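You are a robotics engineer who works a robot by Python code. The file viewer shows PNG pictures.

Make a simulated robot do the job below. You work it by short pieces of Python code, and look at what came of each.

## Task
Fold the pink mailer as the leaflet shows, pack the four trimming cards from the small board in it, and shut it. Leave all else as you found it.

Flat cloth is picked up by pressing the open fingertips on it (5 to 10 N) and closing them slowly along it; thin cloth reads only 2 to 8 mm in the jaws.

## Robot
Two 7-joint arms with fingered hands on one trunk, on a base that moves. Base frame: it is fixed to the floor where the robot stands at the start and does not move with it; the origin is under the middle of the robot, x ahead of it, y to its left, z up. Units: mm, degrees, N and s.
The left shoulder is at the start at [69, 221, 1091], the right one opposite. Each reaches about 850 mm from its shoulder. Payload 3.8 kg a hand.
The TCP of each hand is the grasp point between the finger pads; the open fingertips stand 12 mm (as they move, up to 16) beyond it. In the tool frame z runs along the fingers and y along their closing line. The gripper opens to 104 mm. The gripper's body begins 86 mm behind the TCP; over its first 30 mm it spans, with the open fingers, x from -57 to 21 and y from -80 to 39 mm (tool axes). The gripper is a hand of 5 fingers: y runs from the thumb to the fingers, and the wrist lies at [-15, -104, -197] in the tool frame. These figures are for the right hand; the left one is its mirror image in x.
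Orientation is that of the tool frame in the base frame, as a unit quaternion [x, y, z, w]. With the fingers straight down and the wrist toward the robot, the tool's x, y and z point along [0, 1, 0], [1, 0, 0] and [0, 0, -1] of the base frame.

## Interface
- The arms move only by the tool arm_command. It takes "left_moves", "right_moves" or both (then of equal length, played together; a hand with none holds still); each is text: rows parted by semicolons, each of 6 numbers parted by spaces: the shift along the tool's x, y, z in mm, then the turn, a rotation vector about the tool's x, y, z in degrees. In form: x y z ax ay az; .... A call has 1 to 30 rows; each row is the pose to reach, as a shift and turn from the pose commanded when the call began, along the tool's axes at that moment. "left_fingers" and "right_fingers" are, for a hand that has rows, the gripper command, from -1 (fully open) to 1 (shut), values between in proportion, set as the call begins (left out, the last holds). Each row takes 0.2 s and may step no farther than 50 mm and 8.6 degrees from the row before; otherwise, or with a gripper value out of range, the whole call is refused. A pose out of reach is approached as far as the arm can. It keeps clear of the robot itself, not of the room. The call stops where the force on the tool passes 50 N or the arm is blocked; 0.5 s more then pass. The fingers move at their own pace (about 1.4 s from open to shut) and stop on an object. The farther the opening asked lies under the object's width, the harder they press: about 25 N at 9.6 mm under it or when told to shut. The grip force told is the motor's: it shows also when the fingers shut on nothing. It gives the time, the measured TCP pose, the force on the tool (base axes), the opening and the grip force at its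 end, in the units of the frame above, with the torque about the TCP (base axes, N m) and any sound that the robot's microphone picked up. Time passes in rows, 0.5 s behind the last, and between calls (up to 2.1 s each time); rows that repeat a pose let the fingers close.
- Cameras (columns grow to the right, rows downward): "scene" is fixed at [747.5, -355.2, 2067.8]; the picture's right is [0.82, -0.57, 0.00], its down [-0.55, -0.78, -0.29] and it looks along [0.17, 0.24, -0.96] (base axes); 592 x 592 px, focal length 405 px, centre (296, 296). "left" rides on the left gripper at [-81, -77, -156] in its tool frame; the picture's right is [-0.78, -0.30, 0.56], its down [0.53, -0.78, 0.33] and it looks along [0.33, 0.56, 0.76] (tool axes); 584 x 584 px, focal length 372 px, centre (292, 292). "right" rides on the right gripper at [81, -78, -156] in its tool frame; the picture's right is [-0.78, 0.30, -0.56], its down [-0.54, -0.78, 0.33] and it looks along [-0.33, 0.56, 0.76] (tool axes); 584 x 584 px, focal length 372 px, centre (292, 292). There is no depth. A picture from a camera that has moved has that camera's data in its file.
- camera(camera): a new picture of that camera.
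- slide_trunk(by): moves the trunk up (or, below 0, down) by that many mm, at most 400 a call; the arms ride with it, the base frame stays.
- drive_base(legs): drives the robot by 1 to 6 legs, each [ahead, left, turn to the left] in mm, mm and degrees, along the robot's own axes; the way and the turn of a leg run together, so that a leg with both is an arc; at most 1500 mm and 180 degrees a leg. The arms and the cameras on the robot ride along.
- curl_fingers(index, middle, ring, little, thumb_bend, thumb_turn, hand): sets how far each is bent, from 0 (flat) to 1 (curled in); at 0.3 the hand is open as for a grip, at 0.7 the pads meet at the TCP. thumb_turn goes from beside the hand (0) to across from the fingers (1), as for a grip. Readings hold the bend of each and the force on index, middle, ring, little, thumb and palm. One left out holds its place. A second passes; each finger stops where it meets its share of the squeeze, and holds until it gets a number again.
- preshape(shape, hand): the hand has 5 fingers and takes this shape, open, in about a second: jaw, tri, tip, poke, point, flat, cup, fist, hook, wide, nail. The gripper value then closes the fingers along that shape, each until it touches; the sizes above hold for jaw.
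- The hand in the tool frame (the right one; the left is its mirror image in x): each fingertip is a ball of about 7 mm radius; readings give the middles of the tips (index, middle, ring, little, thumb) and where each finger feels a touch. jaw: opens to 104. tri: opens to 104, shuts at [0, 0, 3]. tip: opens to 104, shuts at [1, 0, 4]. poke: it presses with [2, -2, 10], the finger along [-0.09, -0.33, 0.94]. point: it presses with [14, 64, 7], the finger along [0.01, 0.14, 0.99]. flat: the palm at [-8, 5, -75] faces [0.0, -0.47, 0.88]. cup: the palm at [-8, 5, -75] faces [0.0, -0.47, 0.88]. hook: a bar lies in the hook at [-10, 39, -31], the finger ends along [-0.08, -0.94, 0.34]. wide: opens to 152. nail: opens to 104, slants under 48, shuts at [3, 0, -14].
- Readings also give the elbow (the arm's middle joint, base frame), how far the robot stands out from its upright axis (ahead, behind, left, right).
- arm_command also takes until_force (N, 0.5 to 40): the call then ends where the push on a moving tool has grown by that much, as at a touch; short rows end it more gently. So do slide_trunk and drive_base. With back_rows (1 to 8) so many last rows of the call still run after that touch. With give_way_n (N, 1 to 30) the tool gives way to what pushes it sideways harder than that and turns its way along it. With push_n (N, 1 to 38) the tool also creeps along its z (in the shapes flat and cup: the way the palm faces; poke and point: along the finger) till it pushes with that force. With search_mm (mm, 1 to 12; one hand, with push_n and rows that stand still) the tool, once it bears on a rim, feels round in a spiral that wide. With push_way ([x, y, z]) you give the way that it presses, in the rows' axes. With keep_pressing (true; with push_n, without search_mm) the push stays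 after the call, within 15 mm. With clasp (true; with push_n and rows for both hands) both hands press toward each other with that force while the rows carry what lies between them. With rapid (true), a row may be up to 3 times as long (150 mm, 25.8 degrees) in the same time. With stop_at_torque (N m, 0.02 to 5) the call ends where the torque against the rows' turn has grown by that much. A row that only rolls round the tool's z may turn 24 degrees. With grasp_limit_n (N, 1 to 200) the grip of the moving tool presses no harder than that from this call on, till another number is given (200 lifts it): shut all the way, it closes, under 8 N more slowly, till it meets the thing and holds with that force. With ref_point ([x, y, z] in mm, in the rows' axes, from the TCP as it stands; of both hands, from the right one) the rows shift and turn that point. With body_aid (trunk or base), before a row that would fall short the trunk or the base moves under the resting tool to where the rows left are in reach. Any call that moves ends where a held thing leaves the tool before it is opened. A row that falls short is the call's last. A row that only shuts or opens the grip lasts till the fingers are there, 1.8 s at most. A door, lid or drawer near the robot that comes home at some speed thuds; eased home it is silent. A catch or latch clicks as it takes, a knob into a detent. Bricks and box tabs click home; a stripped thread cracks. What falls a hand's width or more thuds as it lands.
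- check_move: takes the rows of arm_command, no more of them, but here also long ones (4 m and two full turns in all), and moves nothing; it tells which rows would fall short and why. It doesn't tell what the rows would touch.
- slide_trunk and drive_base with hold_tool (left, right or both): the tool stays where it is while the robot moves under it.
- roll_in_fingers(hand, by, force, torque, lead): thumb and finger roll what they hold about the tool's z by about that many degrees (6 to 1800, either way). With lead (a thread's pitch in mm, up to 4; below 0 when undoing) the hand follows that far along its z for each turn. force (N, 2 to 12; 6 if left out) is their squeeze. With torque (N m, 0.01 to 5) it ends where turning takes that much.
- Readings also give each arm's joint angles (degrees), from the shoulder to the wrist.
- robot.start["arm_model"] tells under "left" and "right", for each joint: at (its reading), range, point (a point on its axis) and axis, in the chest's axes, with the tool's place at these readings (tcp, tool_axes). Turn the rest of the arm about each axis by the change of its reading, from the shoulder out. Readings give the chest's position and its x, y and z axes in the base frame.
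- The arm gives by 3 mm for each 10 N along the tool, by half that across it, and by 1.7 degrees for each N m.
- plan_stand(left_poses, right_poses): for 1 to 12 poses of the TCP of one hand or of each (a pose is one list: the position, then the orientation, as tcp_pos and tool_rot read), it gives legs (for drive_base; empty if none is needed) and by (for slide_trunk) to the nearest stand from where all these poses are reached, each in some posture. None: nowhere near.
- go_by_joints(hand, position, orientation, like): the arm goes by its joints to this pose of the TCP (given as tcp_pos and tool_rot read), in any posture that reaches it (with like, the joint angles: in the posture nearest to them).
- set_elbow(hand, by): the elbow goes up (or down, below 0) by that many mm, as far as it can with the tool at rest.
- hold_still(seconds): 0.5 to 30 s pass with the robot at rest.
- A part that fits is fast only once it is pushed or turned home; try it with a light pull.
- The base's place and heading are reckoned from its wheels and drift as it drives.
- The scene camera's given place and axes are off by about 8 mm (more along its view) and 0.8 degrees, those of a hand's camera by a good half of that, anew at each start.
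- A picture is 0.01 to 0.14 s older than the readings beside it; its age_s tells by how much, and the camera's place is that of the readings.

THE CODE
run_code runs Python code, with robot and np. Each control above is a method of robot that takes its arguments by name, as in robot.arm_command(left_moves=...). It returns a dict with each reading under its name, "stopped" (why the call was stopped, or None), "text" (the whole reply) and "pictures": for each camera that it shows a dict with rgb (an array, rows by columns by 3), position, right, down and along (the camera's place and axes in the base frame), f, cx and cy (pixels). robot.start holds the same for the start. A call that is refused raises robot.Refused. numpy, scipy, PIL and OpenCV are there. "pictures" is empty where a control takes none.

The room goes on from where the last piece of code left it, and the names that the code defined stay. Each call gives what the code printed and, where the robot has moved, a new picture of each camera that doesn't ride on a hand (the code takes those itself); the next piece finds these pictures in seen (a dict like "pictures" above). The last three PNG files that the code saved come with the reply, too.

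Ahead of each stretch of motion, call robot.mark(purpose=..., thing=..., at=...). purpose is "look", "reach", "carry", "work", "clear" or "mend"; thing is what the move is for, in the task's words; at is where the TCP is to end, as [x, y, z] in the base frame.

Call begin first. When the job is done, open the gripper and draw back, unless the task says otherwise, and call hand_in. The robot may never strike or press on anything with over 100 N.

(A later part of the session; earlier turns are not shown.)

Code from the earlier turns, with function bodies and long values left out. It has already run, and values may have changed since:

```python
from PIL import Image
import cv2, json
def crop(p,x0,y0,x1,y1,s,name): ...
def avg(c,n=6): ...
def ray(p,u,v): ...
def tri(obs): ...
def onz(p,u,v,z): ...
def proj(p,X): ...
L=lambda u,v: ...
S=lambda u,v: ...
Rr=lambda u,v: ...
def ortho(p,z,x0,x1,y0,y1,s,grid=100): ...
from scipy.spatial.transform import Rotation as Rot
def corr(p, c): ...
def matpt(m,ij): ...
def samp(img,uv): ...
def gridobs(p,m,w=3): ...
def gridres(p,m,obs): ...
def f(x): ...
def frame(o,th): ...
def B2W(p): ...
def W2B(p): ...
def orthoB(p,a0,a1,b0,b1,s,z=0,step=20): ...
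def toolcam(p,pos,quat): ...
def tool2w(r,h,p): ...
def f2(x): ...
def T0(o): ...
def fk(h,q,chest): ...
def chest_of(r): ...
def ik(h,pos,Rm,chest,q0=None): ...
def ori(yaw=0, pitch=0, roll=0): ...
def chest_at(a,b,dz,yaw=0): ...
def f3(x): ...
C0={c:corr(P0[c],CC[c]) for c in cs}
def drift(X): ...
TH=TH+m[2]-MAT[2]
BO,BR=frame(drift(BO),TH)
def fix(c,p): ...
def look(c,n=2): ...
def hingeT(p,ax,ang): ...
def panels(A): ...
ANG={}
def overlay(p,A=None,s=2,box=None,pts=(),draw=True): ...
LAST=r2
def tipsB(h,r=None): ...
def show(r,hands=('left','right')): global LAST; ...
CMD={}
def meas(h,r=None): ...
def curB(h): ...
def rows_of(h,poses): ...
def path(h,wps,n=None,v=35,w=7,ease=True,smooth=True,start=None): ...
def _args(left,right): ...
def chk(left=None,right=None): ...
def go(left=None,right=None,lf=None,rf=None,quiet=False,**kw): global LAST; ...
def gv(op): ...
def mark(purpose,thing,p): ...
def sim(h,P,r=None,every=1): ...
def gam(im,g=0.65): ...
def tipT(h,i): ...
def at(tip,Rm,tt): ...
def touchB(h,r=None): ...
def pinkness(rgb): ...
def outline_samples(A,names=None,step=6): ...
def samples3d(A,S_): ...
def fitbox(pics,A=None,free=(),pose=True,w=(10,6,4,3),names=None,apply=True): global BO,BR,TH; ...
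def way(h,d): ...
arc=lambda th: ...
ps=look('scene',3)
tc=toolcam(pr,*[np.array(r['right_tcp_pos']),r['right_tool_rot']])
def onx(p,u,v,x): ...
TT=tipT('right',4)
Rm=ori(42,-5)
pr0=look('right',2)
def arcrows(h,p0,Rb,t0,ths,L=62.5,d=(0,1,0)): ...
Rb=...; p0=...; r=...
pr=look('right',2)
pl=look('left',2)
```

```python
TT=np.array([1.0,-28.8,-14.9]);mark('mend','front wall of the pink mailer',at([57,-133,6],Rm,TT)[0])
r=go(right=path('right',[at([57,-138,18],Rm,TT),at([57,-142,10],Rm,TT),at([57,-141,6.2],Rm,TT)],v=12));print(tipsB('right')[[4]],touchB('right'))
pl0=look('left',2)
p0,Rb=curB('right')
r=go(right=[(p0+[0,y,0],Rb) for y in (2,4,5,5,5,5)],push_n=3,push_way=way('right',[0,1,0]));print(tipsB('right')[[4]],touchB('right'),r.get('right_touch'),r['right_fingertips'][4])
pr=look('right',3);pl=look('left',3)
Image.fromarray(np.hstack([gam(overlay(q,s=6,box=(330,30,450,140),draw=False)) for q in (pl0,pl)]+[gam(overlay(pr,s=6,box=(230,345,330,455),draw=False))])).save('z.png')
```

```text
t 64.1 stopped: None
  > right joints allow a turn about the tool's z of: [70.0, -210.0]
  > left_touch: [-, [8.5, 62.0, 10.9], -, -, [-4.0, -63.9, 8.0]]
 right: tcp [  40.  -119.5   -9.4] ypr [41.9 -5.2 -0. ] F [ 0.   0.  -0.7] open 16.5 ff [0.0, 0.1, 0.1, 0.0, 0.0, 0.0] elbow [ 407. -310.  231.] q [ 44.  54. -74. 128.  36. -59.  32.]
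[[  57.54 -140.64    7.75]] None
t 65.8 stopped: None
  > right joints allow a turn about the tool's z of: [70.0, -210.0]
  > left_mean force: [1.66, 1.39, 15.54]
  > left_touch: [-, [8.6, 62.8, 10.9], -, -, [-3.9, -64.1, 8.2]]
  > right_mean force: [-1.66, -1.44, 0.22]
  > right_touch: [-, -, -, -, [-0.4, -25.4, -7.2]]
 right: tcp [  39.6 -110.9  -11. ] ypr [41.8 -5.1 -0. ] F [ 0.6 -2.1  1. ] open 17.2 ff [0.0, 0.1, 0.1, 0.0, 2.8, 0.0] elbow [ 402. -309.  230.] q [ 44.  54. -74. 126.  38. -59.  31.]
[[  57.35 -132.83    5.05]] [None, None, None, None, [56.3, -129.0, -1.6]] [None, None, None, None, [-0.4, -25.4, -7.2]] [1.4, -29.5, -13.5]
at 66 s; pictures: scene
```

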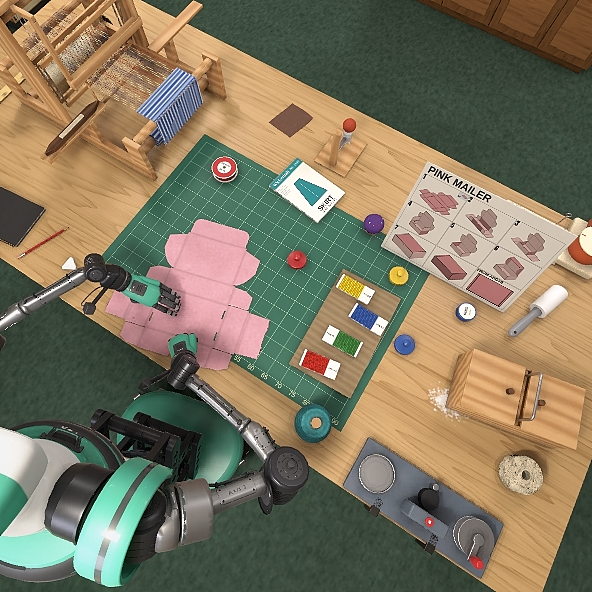

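View /workdir/runs/start0/z.png

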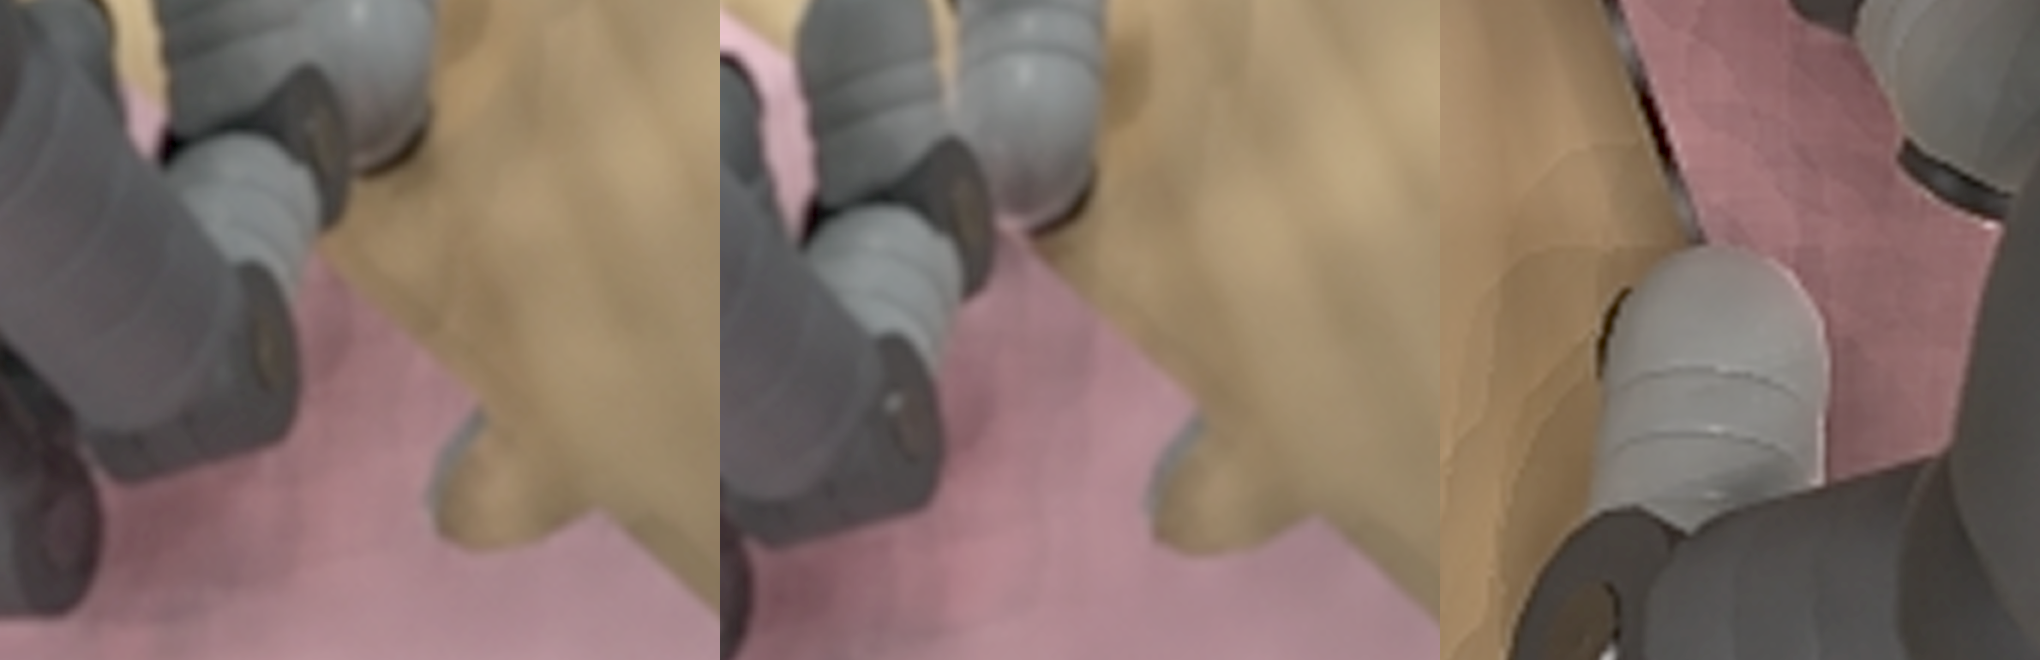

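```python
p0,Rb=curB('right');mark('work','front wall of the pink mailer',p0+[0,4,20])
r=go(right=arcrows('right',p0,Rb,2,[4,8,13,18,20,20,20]),push_n=3,push_way=way('right',[0,1,-0.15]));print(tipsB('right')[[4]],touchB('right'),r.get('right_touch'),r['right_fingertips'][4],np.array(r['right_mean force'])@BR)
pr=look('right',2);pl=look('left',2)
Image.fromarray(np.hstack([gam(overlay(pr,s=4,box=(200,320,360,480),draw=False)),gam(overlay(pl,dict(front=20),s=4,box=(300,0,460,160)))])).save('z.png')
```

```text
t 67.8 stopped: None
  > right joints allow a turn about the tool's z of: [70.0, -210.0]
  > left_mean force: [1.43, 0.66, 16.21]
  > left_touch: [-, [7.9, 61.9, 10.9], -, -, [-4.3, -64.4, 8.0]]
  > right_mean force: [0.08, 0.35, -0.33]
 right: tcp [  39.5 -103.2    7.7] ypr [41.9 -5.2 -0. ] F [ 0.7 -0.1  0.7] open 16.3 ff [0.0, 0.1, 0.0, 0.1, 0.0, 0.1] elbow [ 401. -303.  234.] q [ 46.  54. -72. 127.  41. -61.  30.]
[[  56.68 -123.76   25.09]] None None [0.9, -28.2, -14.9] [-0.23  0.28 -0.33]
at 68 s; pictures: scene, z.png
```

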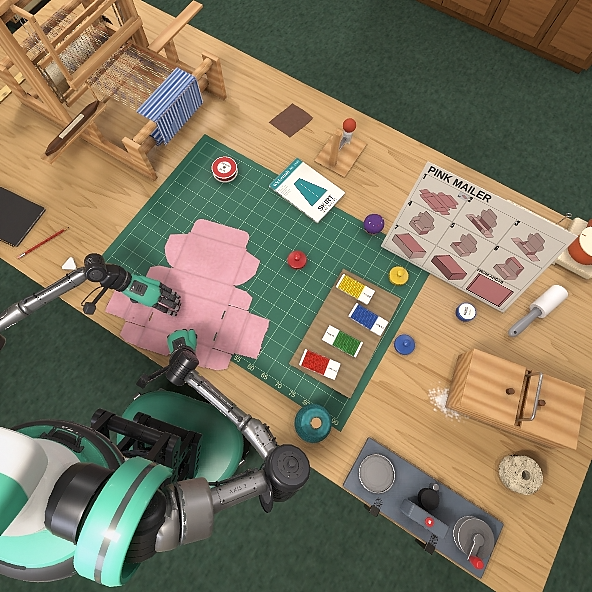

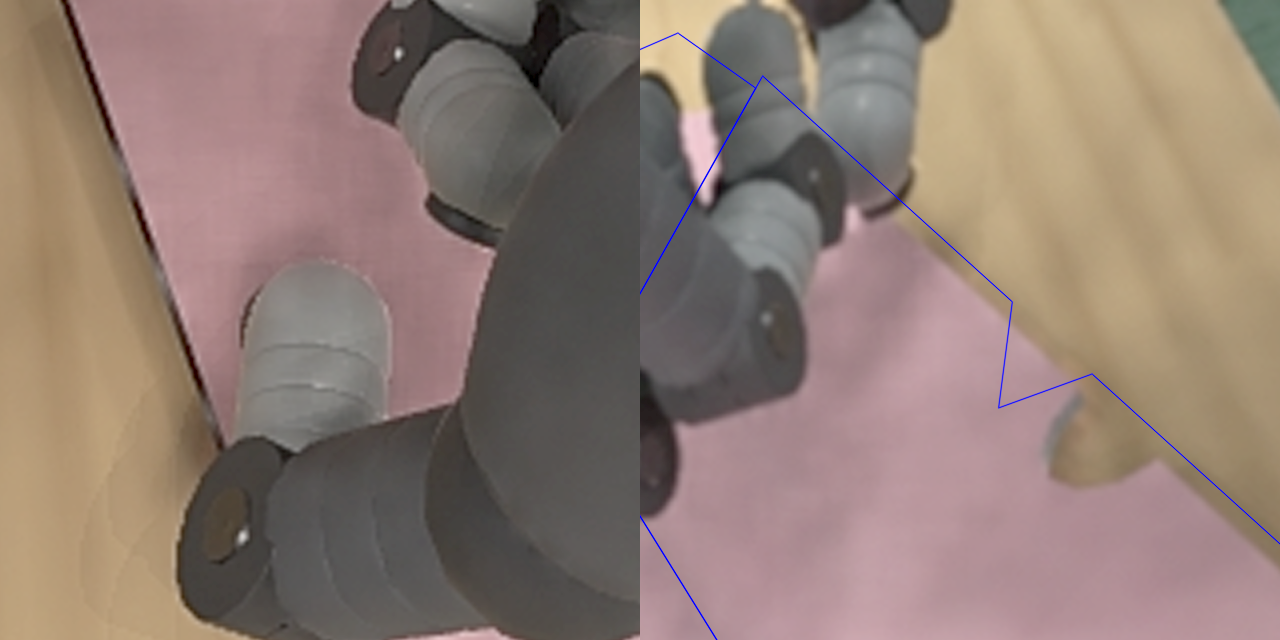

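```python
pr=look('right',2);pl=look('left',2);ps=look('scene',3)
x=fitbox([pl,pr,ps],dict(front=0),free=('front',))
ZT=879.8
ims=[orthoB(q,-300,300,-240,-60,2.4,z=ZT-BO[2]) for q in (ps,pl,pr)]
e=drift(np.array([onz(C0['scene'],80+u/3.5,120+v/3.5,ZT) for u,v in [(0,672),(718,1153)]]));eb=W2B(e);print(eb)
for im in ims: cv2.line(im,*[(int((q[0]+300)*2.4),int((-60-q[1])*2.4)) for q in eb],(255,0,0),1)
Image.fromarray(np.vstack(ims)).save('z.png')
```

```text
fit [3.9 1.2 0.5] {'front': 6.0} n [121, 101, 258] med 0.82
[[-314.46  -83.08   -2.6 ]
 [ 390.33 -274.06   -2.6 ]]
at 70 s; pictures: z.png
```

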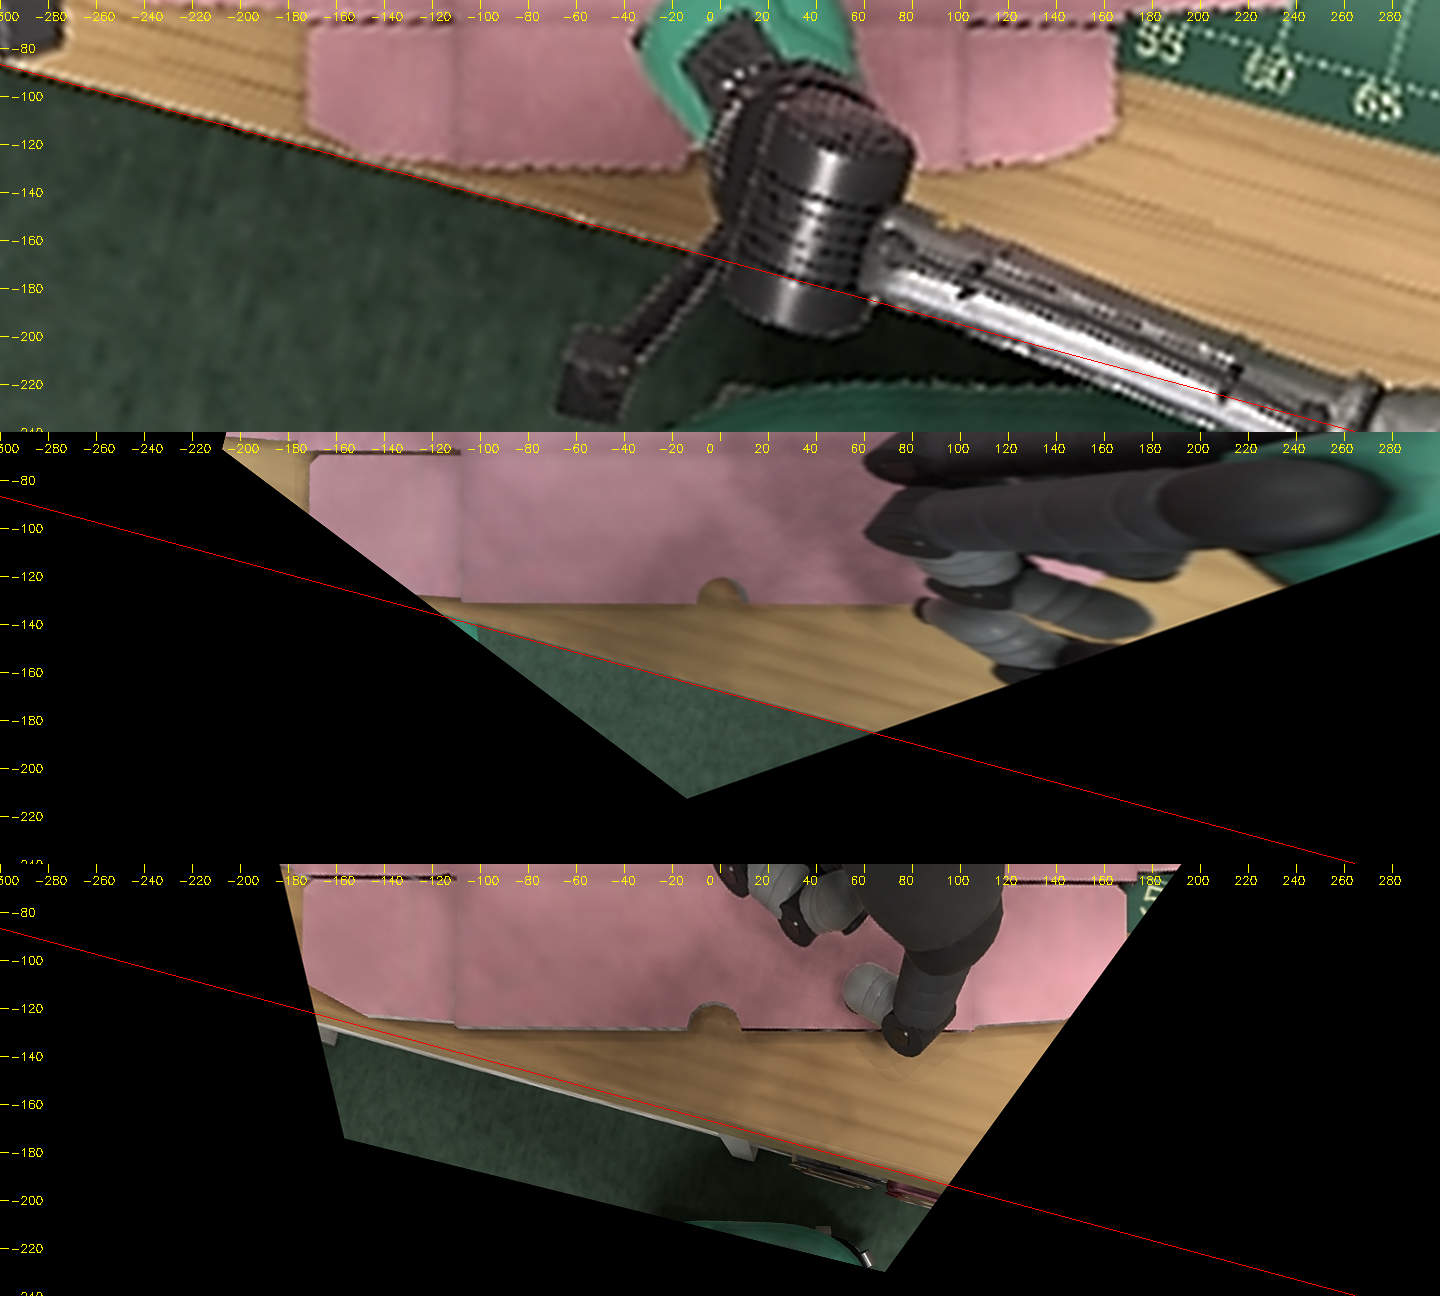

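```python
EDGE=e.copy();de=EDGE[1]-EDGE[0];THT=np.degrees(np.arctan2(de[0],-de[1]));NT=np.array([np.cos(np.radians(THT)),np.sin(np.radians(THT)),0]);print(THT,(BO-EDGE[0])@NT)
ANG['front']=2
CMD['left']=meas('left');mark('mend','pink mailer, to the table edge',[-120,-3,-4])
r=go(path('left',[([-98,0,17],ori(-90,1)),([-118,-3,18],ori(-90,0))],v=12))
r=show(robot.preshape(shape='wide',hand='left'),['left']);print(r['left_fingertips'],tipsB('left'))
```

```text
22.501841649693855 162.4348367460902
t 71.6 stopped: None
  > left joints allow a turn about the tool's z of: [130.0, -140.0]
  > left_touch: [-, [12.5, 61.1, 10.8], -, -, -]
 left: tcp [-117.2   -5.1   11.3] ypr [-90.5   0.6  -0.3] F [2.5 0.2 2.3] open 97.1 ff [0.0, 3.6, 0.0, 0.0, 0.1, 0.0] elbow [-422. -252.  198.] q [ 43.  38. -50.  93.  82. -71. -53.]
t 72.5 stopped: None
 left: tcp [-119.6   -5.7    8.6] ypr [-90.5   0.1  -0.8] F [ 0.2  0.4 -0.3] open 148.6 ff [0.0, 0.0, 0.0, 0.0, 0.1, 0.0] elbow [-423. -250.  194.] q [ 43.  38. -50.  92.  82. -72. -52.]
[[-5.0, 82.0, -13.3], [10.9, 81.1, -11.0], [28.1, 82.4, -15.5], [44.7, 73.9, -32.8], [0.0, -83.2, -13.8]] [[ -37.65  -11.15   22.12]
 [ -38.41    4.73   19.6 ]
 [ -36.98   21.98   23.88]
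 [ -45.38   38.87   40.94]
 [-202.8    -4.8    22.24]]
at 72 s; pictures: scene
```

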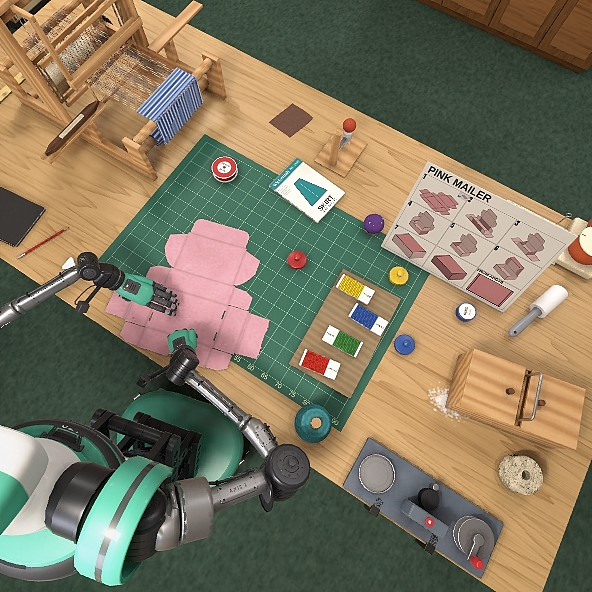

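```python
CMD['left']=meas('left')
P=path('left',[([-119,0,-1],ori(-90,1.6,0))],n=2,ease=False)
r=go(P+[P[-1]]*5,push_n=9);print(tipsB('left'),touchB('left'),r['left_fingertips'])
pr=look('right',2);pl=look('left',2);ps=look('scene',3)
x=fitbox([pl,pr,ps])
Image.fromarray(np.hstack([gam(overlay(pl,s=1.5)),gam(overlay(pr,s=1.5))])).save('z.png')
```

```text
t 74.4 stopped: None
  > left joints allow a turn about the tool's z of: [130.0, -160.0]
  > left_mean force: [-0.88, -0.46, 8.4]
  > left_touch: [-, [8.1, 88.0, -7.4], -, -, [-0.5, -83.8, -10.1]]
  > right_mean force: [0.15, -0.08, 0.17]
 left: tcp [-118.7    1.2   -8.1] ypr [-90.    1.1   0.5] F [ 0.  -0.8  8.7] open 152.0 ff [0.1, 2.5, 0.0, 0.0, 6.3, 0.1] elbow [-417. -251.  189.] q [ 41.  37. -50.  90.  81. -69. -55.]
[[ -37.45   -4.42    8.46]
 [ -35.24   11.79    7.43]
 [ -35.91   29.27   10.06]
 [ -43.6    46.11   29.45]
 [-203.15    0.57    6.64]] [None, [-30.9, 9.2, 1.1], None, None, [-202.7, 0.5, 0.3]] [[-5.5, 81.6, -15.0], [10.7, 83.8, -13.8], [28.2, 83.2, -16.3], [45.2, 75.9, -35.7], [-0.4, -84.1, -16.4]]
fit [-2.8 -0.6 -0.4] {} n [195, 92, 249] med 0.83
at 74 s; pictures: scene, z.png
```

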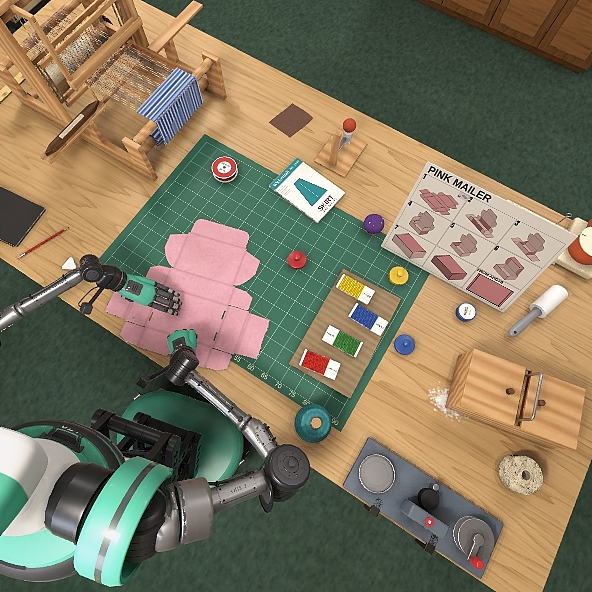

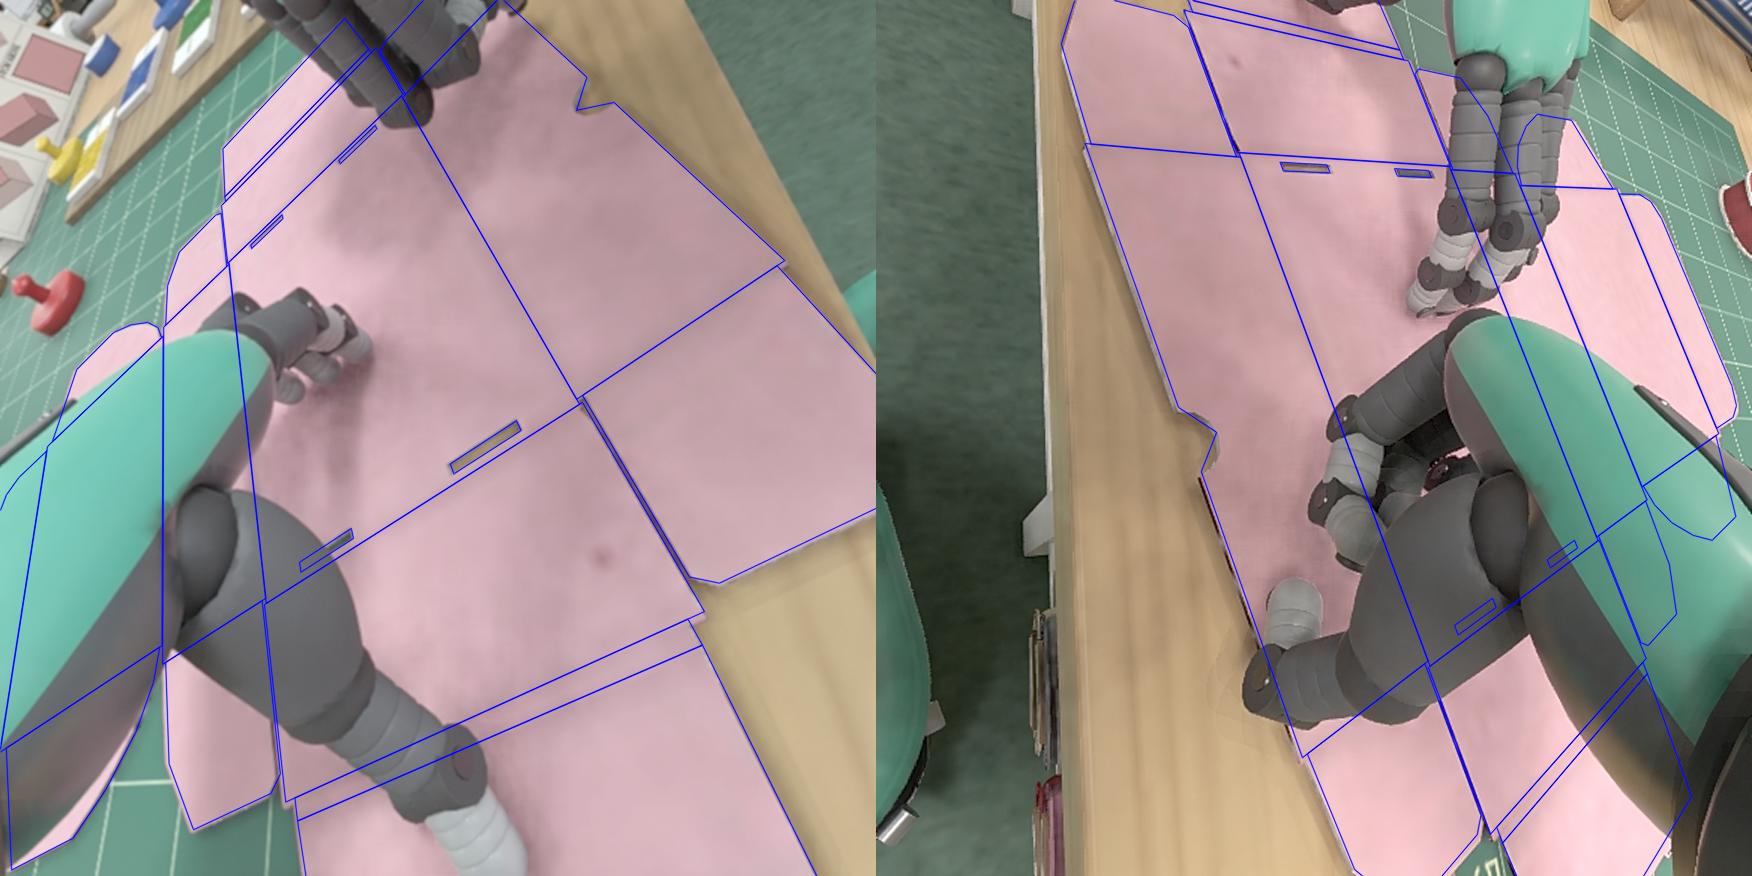

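```python
print(LAST['left_bend'])
r=show(robot.curl_fingers(index=0.08,middle=0.08,ring=0.08,hand='left'),['left']);print(r['left_fingertips'],r['left_bend'],tipsB('left'),touchB('left'))
pr=look('right',2);Image.fromarray(gam(overlay(pr,s=4,box=(280,40,520,260),draw=False,pts=B2W(tipsB('left'))))).save('z.png')
```

```text
[0.14, 0.15, 0.13, 0.0, 0.0, 1.0]
t 75.7 stopped: None
  > left_mean force: [0.32, -0.26, 9.42]
  > left_touch: [-, -, -, -, [-1.9, -85.7, -10.2]]
  > right_mean force: [-0.18, -0.16, -0.29]
 left: tcp [-115.5    0.3   -9.1] ypr [-89.5   1.    0.4] F [ 1.4 -0.7  7.1] open 162.1 ff [0.0, 0.0, 0.0, 0.1, 7.3, 0.0] elbow [-413. -253.  189.] q [ 41.  37. -50.  90.  81. -69. -55.]
[[-6.7, 91.7, -19.9], [12.7, 97.2, -15.3], [31.4, 89.2, -13.8], [45.7, 75.8, -36.6], [-0.7, -85.6, -16.4]] [0.03, 0.07, 0.09, 0.01, 0.0, 1.0] [[ -24.06   -5.75   12.32]
 [ -18.65   13.73    7.95]
 [ -26.79   32.37    6.44]
 [ -40.7    46.39   29.1 ]
 [-201.32   -1.27    5.83]] [None, None, None, None, [-201.3, -2.4, -0.4]]
at 76 s; pictures: scene, z.png
```

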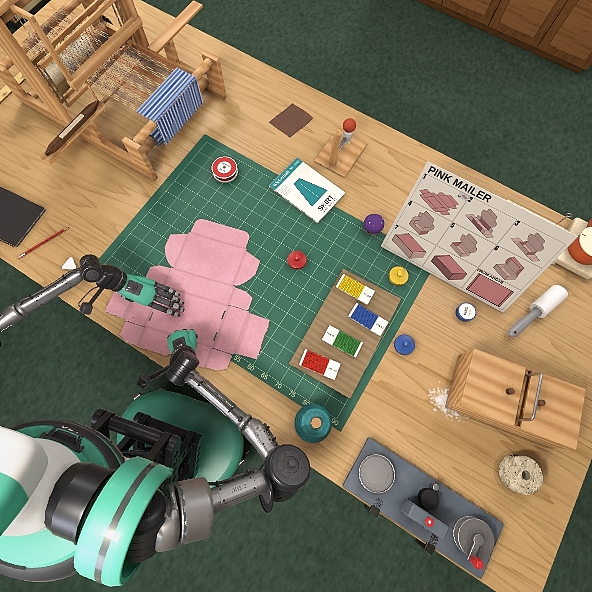

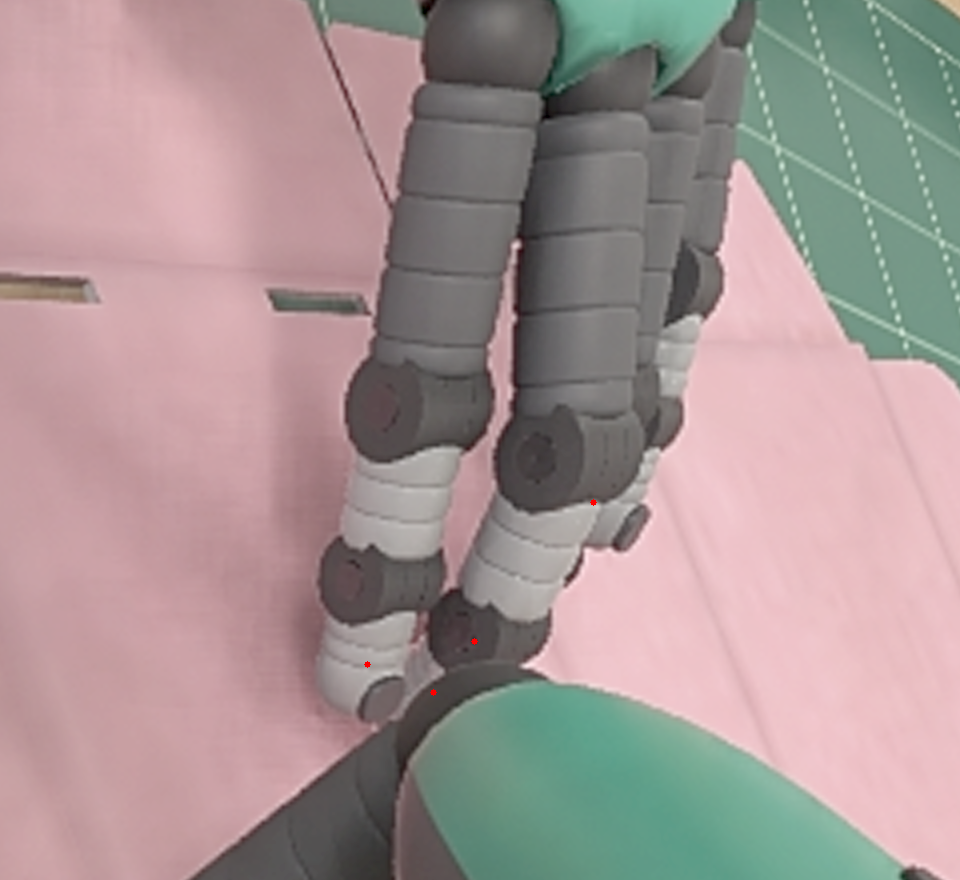

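```python
p0,Rb=curB('left');Rn=Rb@Rot.from_euler('x',1.6,degrees=True).as_matrix();tm=np.array([-0.7,-85.6,-16.4]);pn=p0+Rb@tm-Rn@tm
print((pn+Rn@np.array([12.7,97.2,-15.3]))-(p0+Rb@np.array([12.7,97.2,-15.3])))
r=go([(pn,Rn)]*4,push_n=10);print(tipsB('left'),touchB('left'),r['left_fingertips'])
```

```text
[-0.    0.04 -5.1 ]
t 76.7 stopped: None
  > left joints allow a turn about the tool's z of: [130.0, -160.0]
  > left_mean force: [-0.19, -0.97, 9.85]
  > left_touch: [-, [10.2, 94.5, -8.9], [31.9, 88.0, -9.0], -, [-1.5, -85.1, -10.1]]
  > right_mean force: [0.11, 0.01, -0.14]
 left: tcp [-114.6    0.9   -9.1] ypr [-89.5   0.4   0.6] F [ 2.  -0.8 10.8] open 160.1 ff [0.0, 5.7, 0.9, 0.0, 4.9, 0.0] elbow [-411. -254.  191.] q [ 42.  36. -50.  90.  81. -69. -55.]
[[ -23.75  -10.18    8.28]
 [ -19.72   11.99    5.63]
 [ -27.21   33.72    5.8 ]
 [ -39.5    46.89   28.54]
 [-200.33   -0.71    6.63]] [None, [-20.3, 11.8, 0.6], [-27.0, 33.5, 0.9], None, [-199.8, -1.4, 0.3]] [[-11.7, 90.9, -16.8], [10.4, 95.1, -13.9], [32.2, 87.8, -13.9], [45.7, 75.8, -36.6], [-0.7, -85.6, -16.4]]
at 77 s; pictures: scene
```

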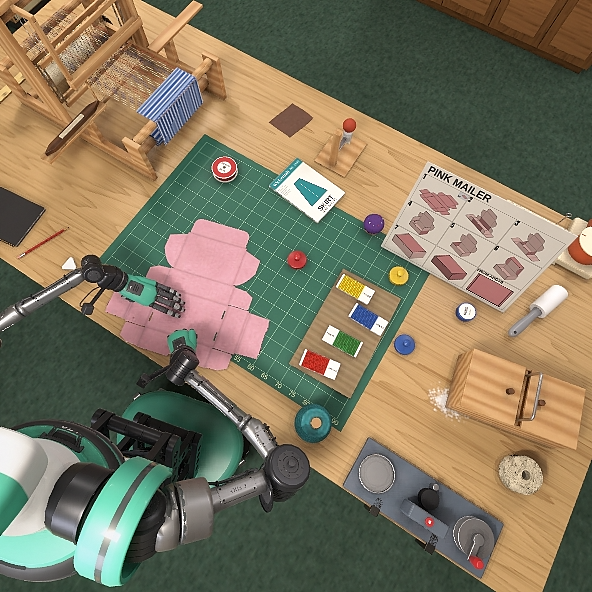

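```python
dist=(BO-EDGE[0])@NT;dT=-(dist-101)*(BR.T@NT);dth=THT-TH-1.0
p0,Rb=curB('left');Z=Rot.from_euler('z',dth,degrees=True).as_matrix()
P=path('left',[(Z@p0+dT,Z@Rb)],n=8);print(dist,dT,dth,P[-1][0]);t=chk(P)
mark('work','pink mailer, to the table edge',P[-1][0])
r=go(P,push_n=10,keep_pressing=True);print(touchB('left'),r['left_fingertips'])
BO_prev,TH_prev=BO.copy(),TH
TH=TH+dth+1;BO,BR=frame(B2W(dT*0.96),TH)
pr=look('right',2);pl=look('left',2);ps=look('scene',3)
x=fitbox([pl,pr,ps],w=(16,10,6,4,3));print((BO-EDGE[0])@NT,TH)
Image.fromarray(np.hstack([gam(overlay(pl,s=1.5)),gam(overlay(pr,s=1.5))])).save('z.png')
Image.fromarray(overlay(ps,s=4,box=(80,210,300,410))).save('s.png')
```

```text
161.13941657630758 [-15.37 -58.14  -0.  ] -15.808206846156136 [-125.41  -26.05   -9.1 ]
check: every row is in reach
left fingertips at the last pose, as now bent (base frame): [[606.0, 81.0, 884.0], [628.0, 84.0, 881.0], [645.0, 99.0, 881.0], [654.0, 115.0, 904.0], [550.0, 247.0, 884.0]]
t 78.8 stopped: None
  > left joints allow a turn about the tool's z of: [130.0, -180.0]
  > left_touch: [-, [11.3, 96.1, -9.1], -, -, [0.3, -84.9, -10.1]]
 left: tcp [-125.2  -23.5   -9.1] ypr [-104.7    0.2    0.7] F [ 0.7  2.2 10.8] open 158.3 ff [0.1, 6.5, 0.3, 0.0, 3.9, 0.0] elbow [-416. -250.  191.] q [ 42.  37. -51.  90.  86. -77. -69.]
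[None, [-29.4, -37.1, 0.5], None, None, [-207.3, -1.7, 0.6]] [[-11.4, 88.5, -17.0], [11.2, 96.2, -13.6], [28.7, 87.8, -15.0], [45.7, 75.8, -36.6], [0.5, -84.7, -16.2]]
fit [10.1 -6.7  0.7] {} n [36, 15, 88] med 1.48
96.70623466703587 23.15782336258014
at 79 s; pictures: scene, z.png, s.png
```

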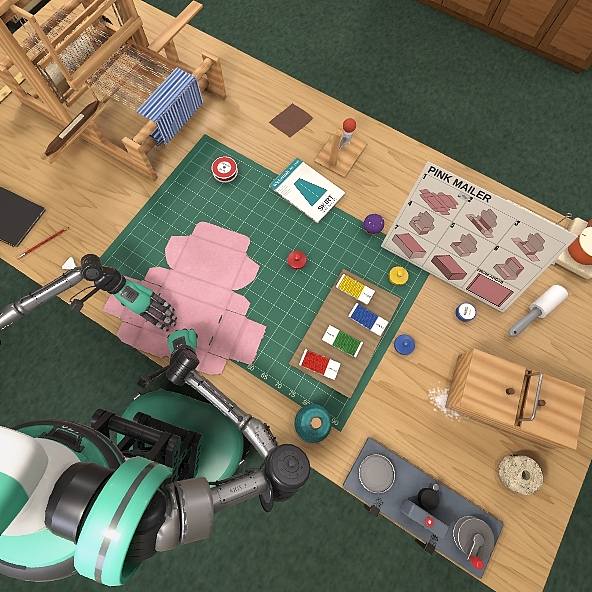

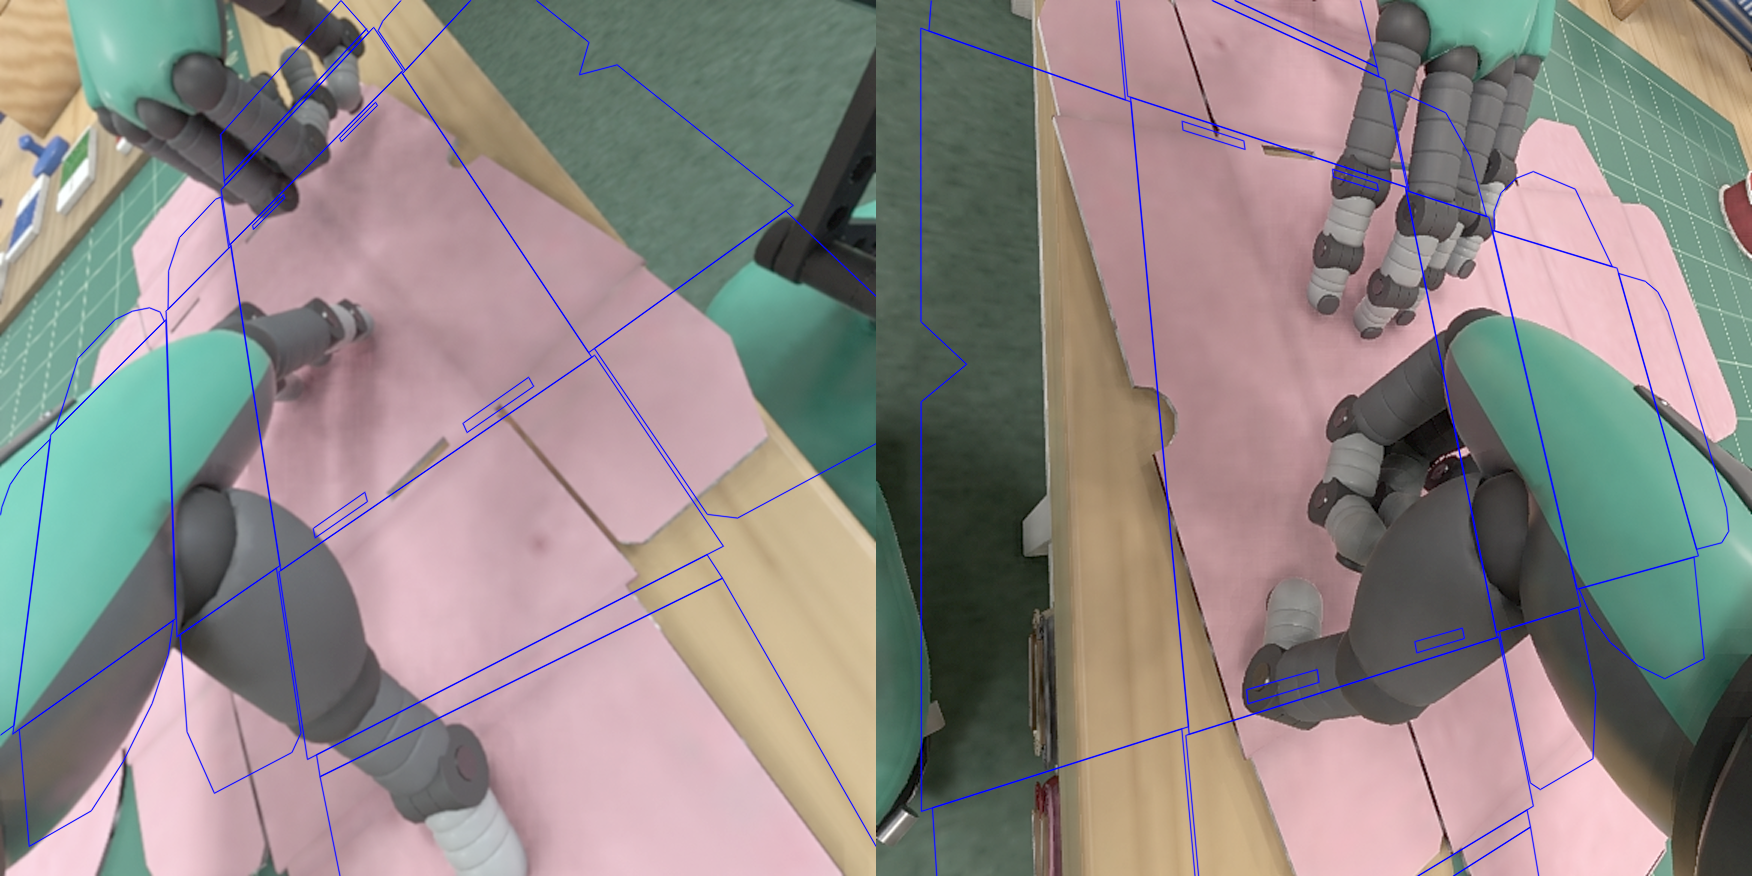

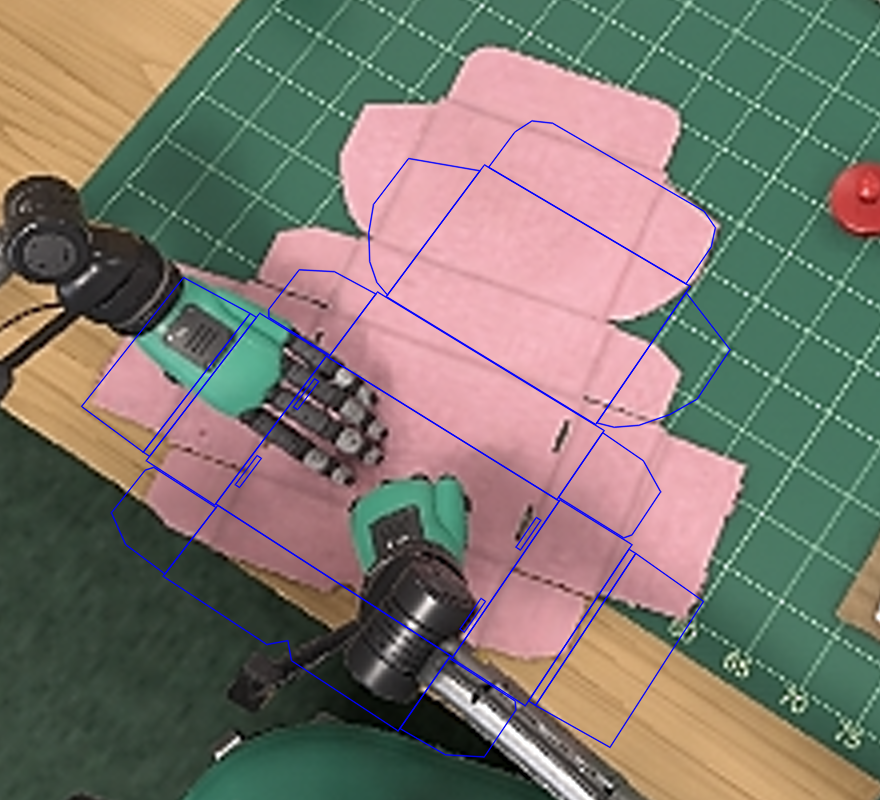

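```python
TH=TH_prev;BO,BR=frame(BO_prev,TH);BO,BR=frame(B2W([0,-6,0]),TH)
x=fitbox([ps],w=(3,3,3,3,3,3));x=fitbox([pl,pr,ps],w=(8,6,4,3));print((BO-EDGE[0])@NT,TH,W2B(EDGE),tipsB('left'),tipsB('right')[4])
Image.fromarray(np.hstack([gam(overlay(pl,s=1.2)),gam(overlay(pr,s=1.2))])).save('z.png')
TL=np.array([0,-83.2,-13.8]);TT=np.array([1.0,-28.8,-14.9])
CMD['left']=meas('left');print(curB('left')[0],curB('right')[0])
RL=ori(-90,10);RRm=ori(65,0)
pL=curB('left')[0]
Lp=path('left',[(pL+[0,0,16],curB('left')[1]),at([-207,55,26],ori(-93,8),TL),at([-207,76,20],RL,TL),at([-207,76,10],RL,TL)],n=10)
Rp=path('right',[at([110,-50,40],ori(50,-3),TT),at([200,68,30],RRm,TT),at([207,76,11],RRm,TT)],n=10)
sim('right',Rp,every=3);sim('left',Lp,every=3);t=chk(Lp,Rp)
```

```text
fit [-4.7 -3.8 -2.4] {} n [248] med 0.55
fit [-0.5 -0.3 -0. ] {} n [139, 89, 249] med 0.71
150.00562487114178 34.87284946526646 [[-302.52  -87.22   -2.6 ]
 [ 410.73 -243.66   -2.6 ]] [[ -35.4   -48.57    8.15]
 [ -23.05  -28.09    5.04]
 [ -27.55   -9.22    6.6 ]
 [ -35.8     9.73   28.34]
 [-202.1    -0.1     6.74]] [  65.1  -111.94   25.09]
[-119.34  -18.44   -9.1 ] [ 47.34 -91.81   7.7 ]
1 [ 58. -76.  14.] 0.0 [ 48.  55. -71. 125.  45. -58.  26.] elbow [ 424. -276.  244.] d 339
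4 [ 99. -18.  24.] 0.0 [ 52.  58. -69. 115.  63. -51.   4.] elbow [ 434. -275.  263.] d 385
7 [152.  54.  20.] 0.0 [ 54.  54. -65.  94.  85. -52. -30.] elbow [ 422. -259.  261.] d 466
10 [181.  89.  -4.] 0.0 [ 54.  49. -62.  79.  94. -55. -49.] elbow [ 402. -243.  249.] d 518
1 [-119.  -18.    3.] 0.0 [ 43.  37. -51.  91.  87. -77. -68.] elbow [-401. -258.  197.] d 478
4 [-121.    2.   18.] 0.0 [ 44.  37. -48.  88.  89. -77. -67.] elbow [-399. -254.  199.] d 489
7 [-123.   53.   24.] 0.0 [ 48.  31. -46.  74.  92. -76. -71.] elbow [-376. -232.  203.] d 530
10 [-123.   76.   11.] 0.0 [ 49.  28. -45.  66.  93. -75. -74.] elbow [-360. -222.  203.] d 552
check: every row is in reach
left fingertips at the last pose, as now bent (base frame): [[698.0, 148.0, 917.0], [721.0, 154.0, 915.0], [731.0, 171.0, 916.0], [736.0, 194.0, 935.0], [610.0, 296.0, 888.0]]
right fingertips at the last pose, as now bent (base frame): [[845.0, -32.0, 923.0], [856.0, -19.0, 927.0], [871.0, -19.0, 935.0], [883.0, -18.0, 942.0], [850.0, -45.0, 895.0]]
at 79 s; pictures: scene, z.png
```

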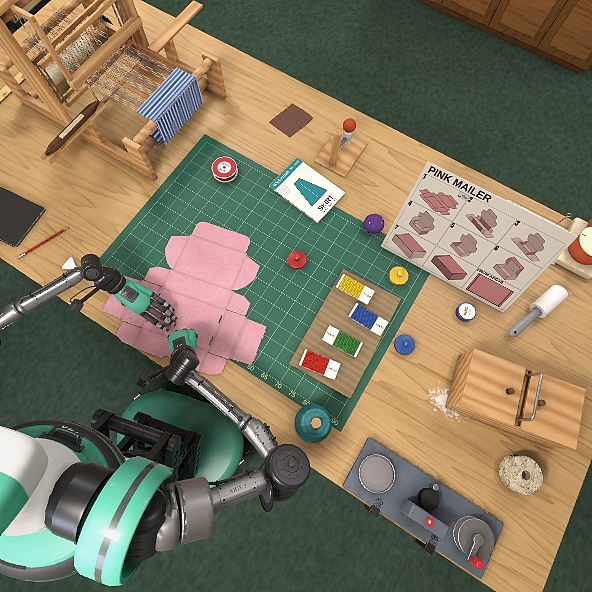

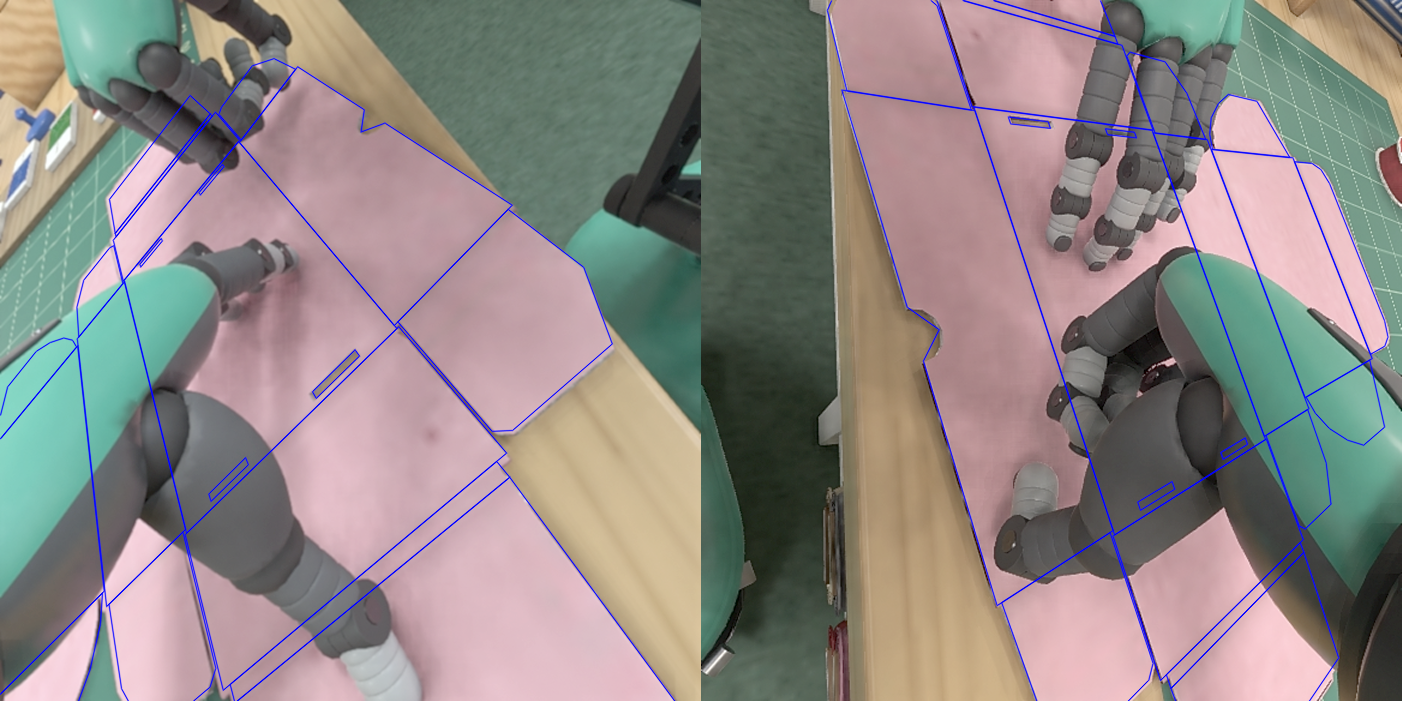

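```python
Lp=path('left',[(pL+[0,0,20],curB('left')[1]),at([-207,55,30],ori(-93,8),TL),at([-207,76,24],RL,TL),at([-207,76,13],RL,TL)],n=10)
Rp=path('right',[at([110,-50,40],ori(50,-3),TT),at([200,68,30],RRm,TT),at([207,77,10],RRm,TT)],n=10)
mark('reach','pink mailer, rear edges of the side flaps',Rp[-1][0])
r=go(Lp,Rp);print(tipsB('left')[4],tipsB('right')[4])
for h in ('left','right'): CMD[h]=meas(h)
r=go([curB('left')]*8,[curB('right')]*8,push_n=2.5);print(tipsB('left')[4],tipsB('right')[4],touchB('left'),touchB('right'))
```

```text
t 79.9 stopped: stopped in row 3 (left hand): the held thing left the tool; the commanded pose is now the measured one
  > left joints allow a turn about the tool's z of: [130.0, -170.0]
  > right joints allow a turn about the tool's z of: [80.0, -200.0]
  > stopped in row 3 (left hand): the held thing left the tool; the commanded pose is now the measured one
 left: tcp [-119.8  -20.7    0.7] ypr [-103.    -0.2   -0.1] F [ 0.6  0.4 -0.5] open 157.3 ff [0.1, 0.0, 0.1, 0.0, 0.0, 0.0] elbow [-402. -258.  197.] q [ 43.  37. -51.  91.  86. -78. -68.]
 right: tcp [ 63.8 -66.8  17.6] ypr [46.4 -4.2 -0.1] F [-0.  -0.2 -0.8] open 16.3 ff [0.0, 0.1, 0.1, 0.0, 0.1, 0.1] elbow [ 428. -277.  246.] q [ 48.  56. -70. 124.  48. -57.  23.]
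[-201.36   -2.17   16.36] [ 82.71 -86.13  34.55]
t 82.0 stopped: None
  > left joints allow a turn about the tool's z of: [130.0, -180.0]
  > right joints allow a turn about the tool's z of: [80.0, -200.0]
  > left_mean force: [-0.07, 0.3, 1.03]
  > left_touch: [-, [10.6, 95.2, -4.9], -, -, -]
  > right_mean force: [-0.22, 0.1, 0.02]
 left: tcp [-121.3  -21.9   -4.1] ypr [-102.9    0.1   -0. ] F [-0.4  1.1  1.8] open 157.3 ff [0.0, 1.7, 0.0, 0.0, 0.0, 0.1] elbow [-403. -262.  191.] q [ 42.  37. -51.  90.  87. -78. -68.]
 right: tcp [ 64.8 -67.6   8.6] ypr [46.4 -4.2 -0.1] F [-0.4 -0.9  0.4] open 16.3 ff [0.1, 0.0, 0.0, 0.0, 0.0, 0.0] elbow [ 425. -278.  246.] q [ 47.  56. -71. 124.  47. -56.  23.]
[-202.99   -3.6    11.04] [ 83.77 -86.87  25.55] [None, [-26.1, -32.8, 1.0], None, None, None] None
at 82 s; pictures: scene
```

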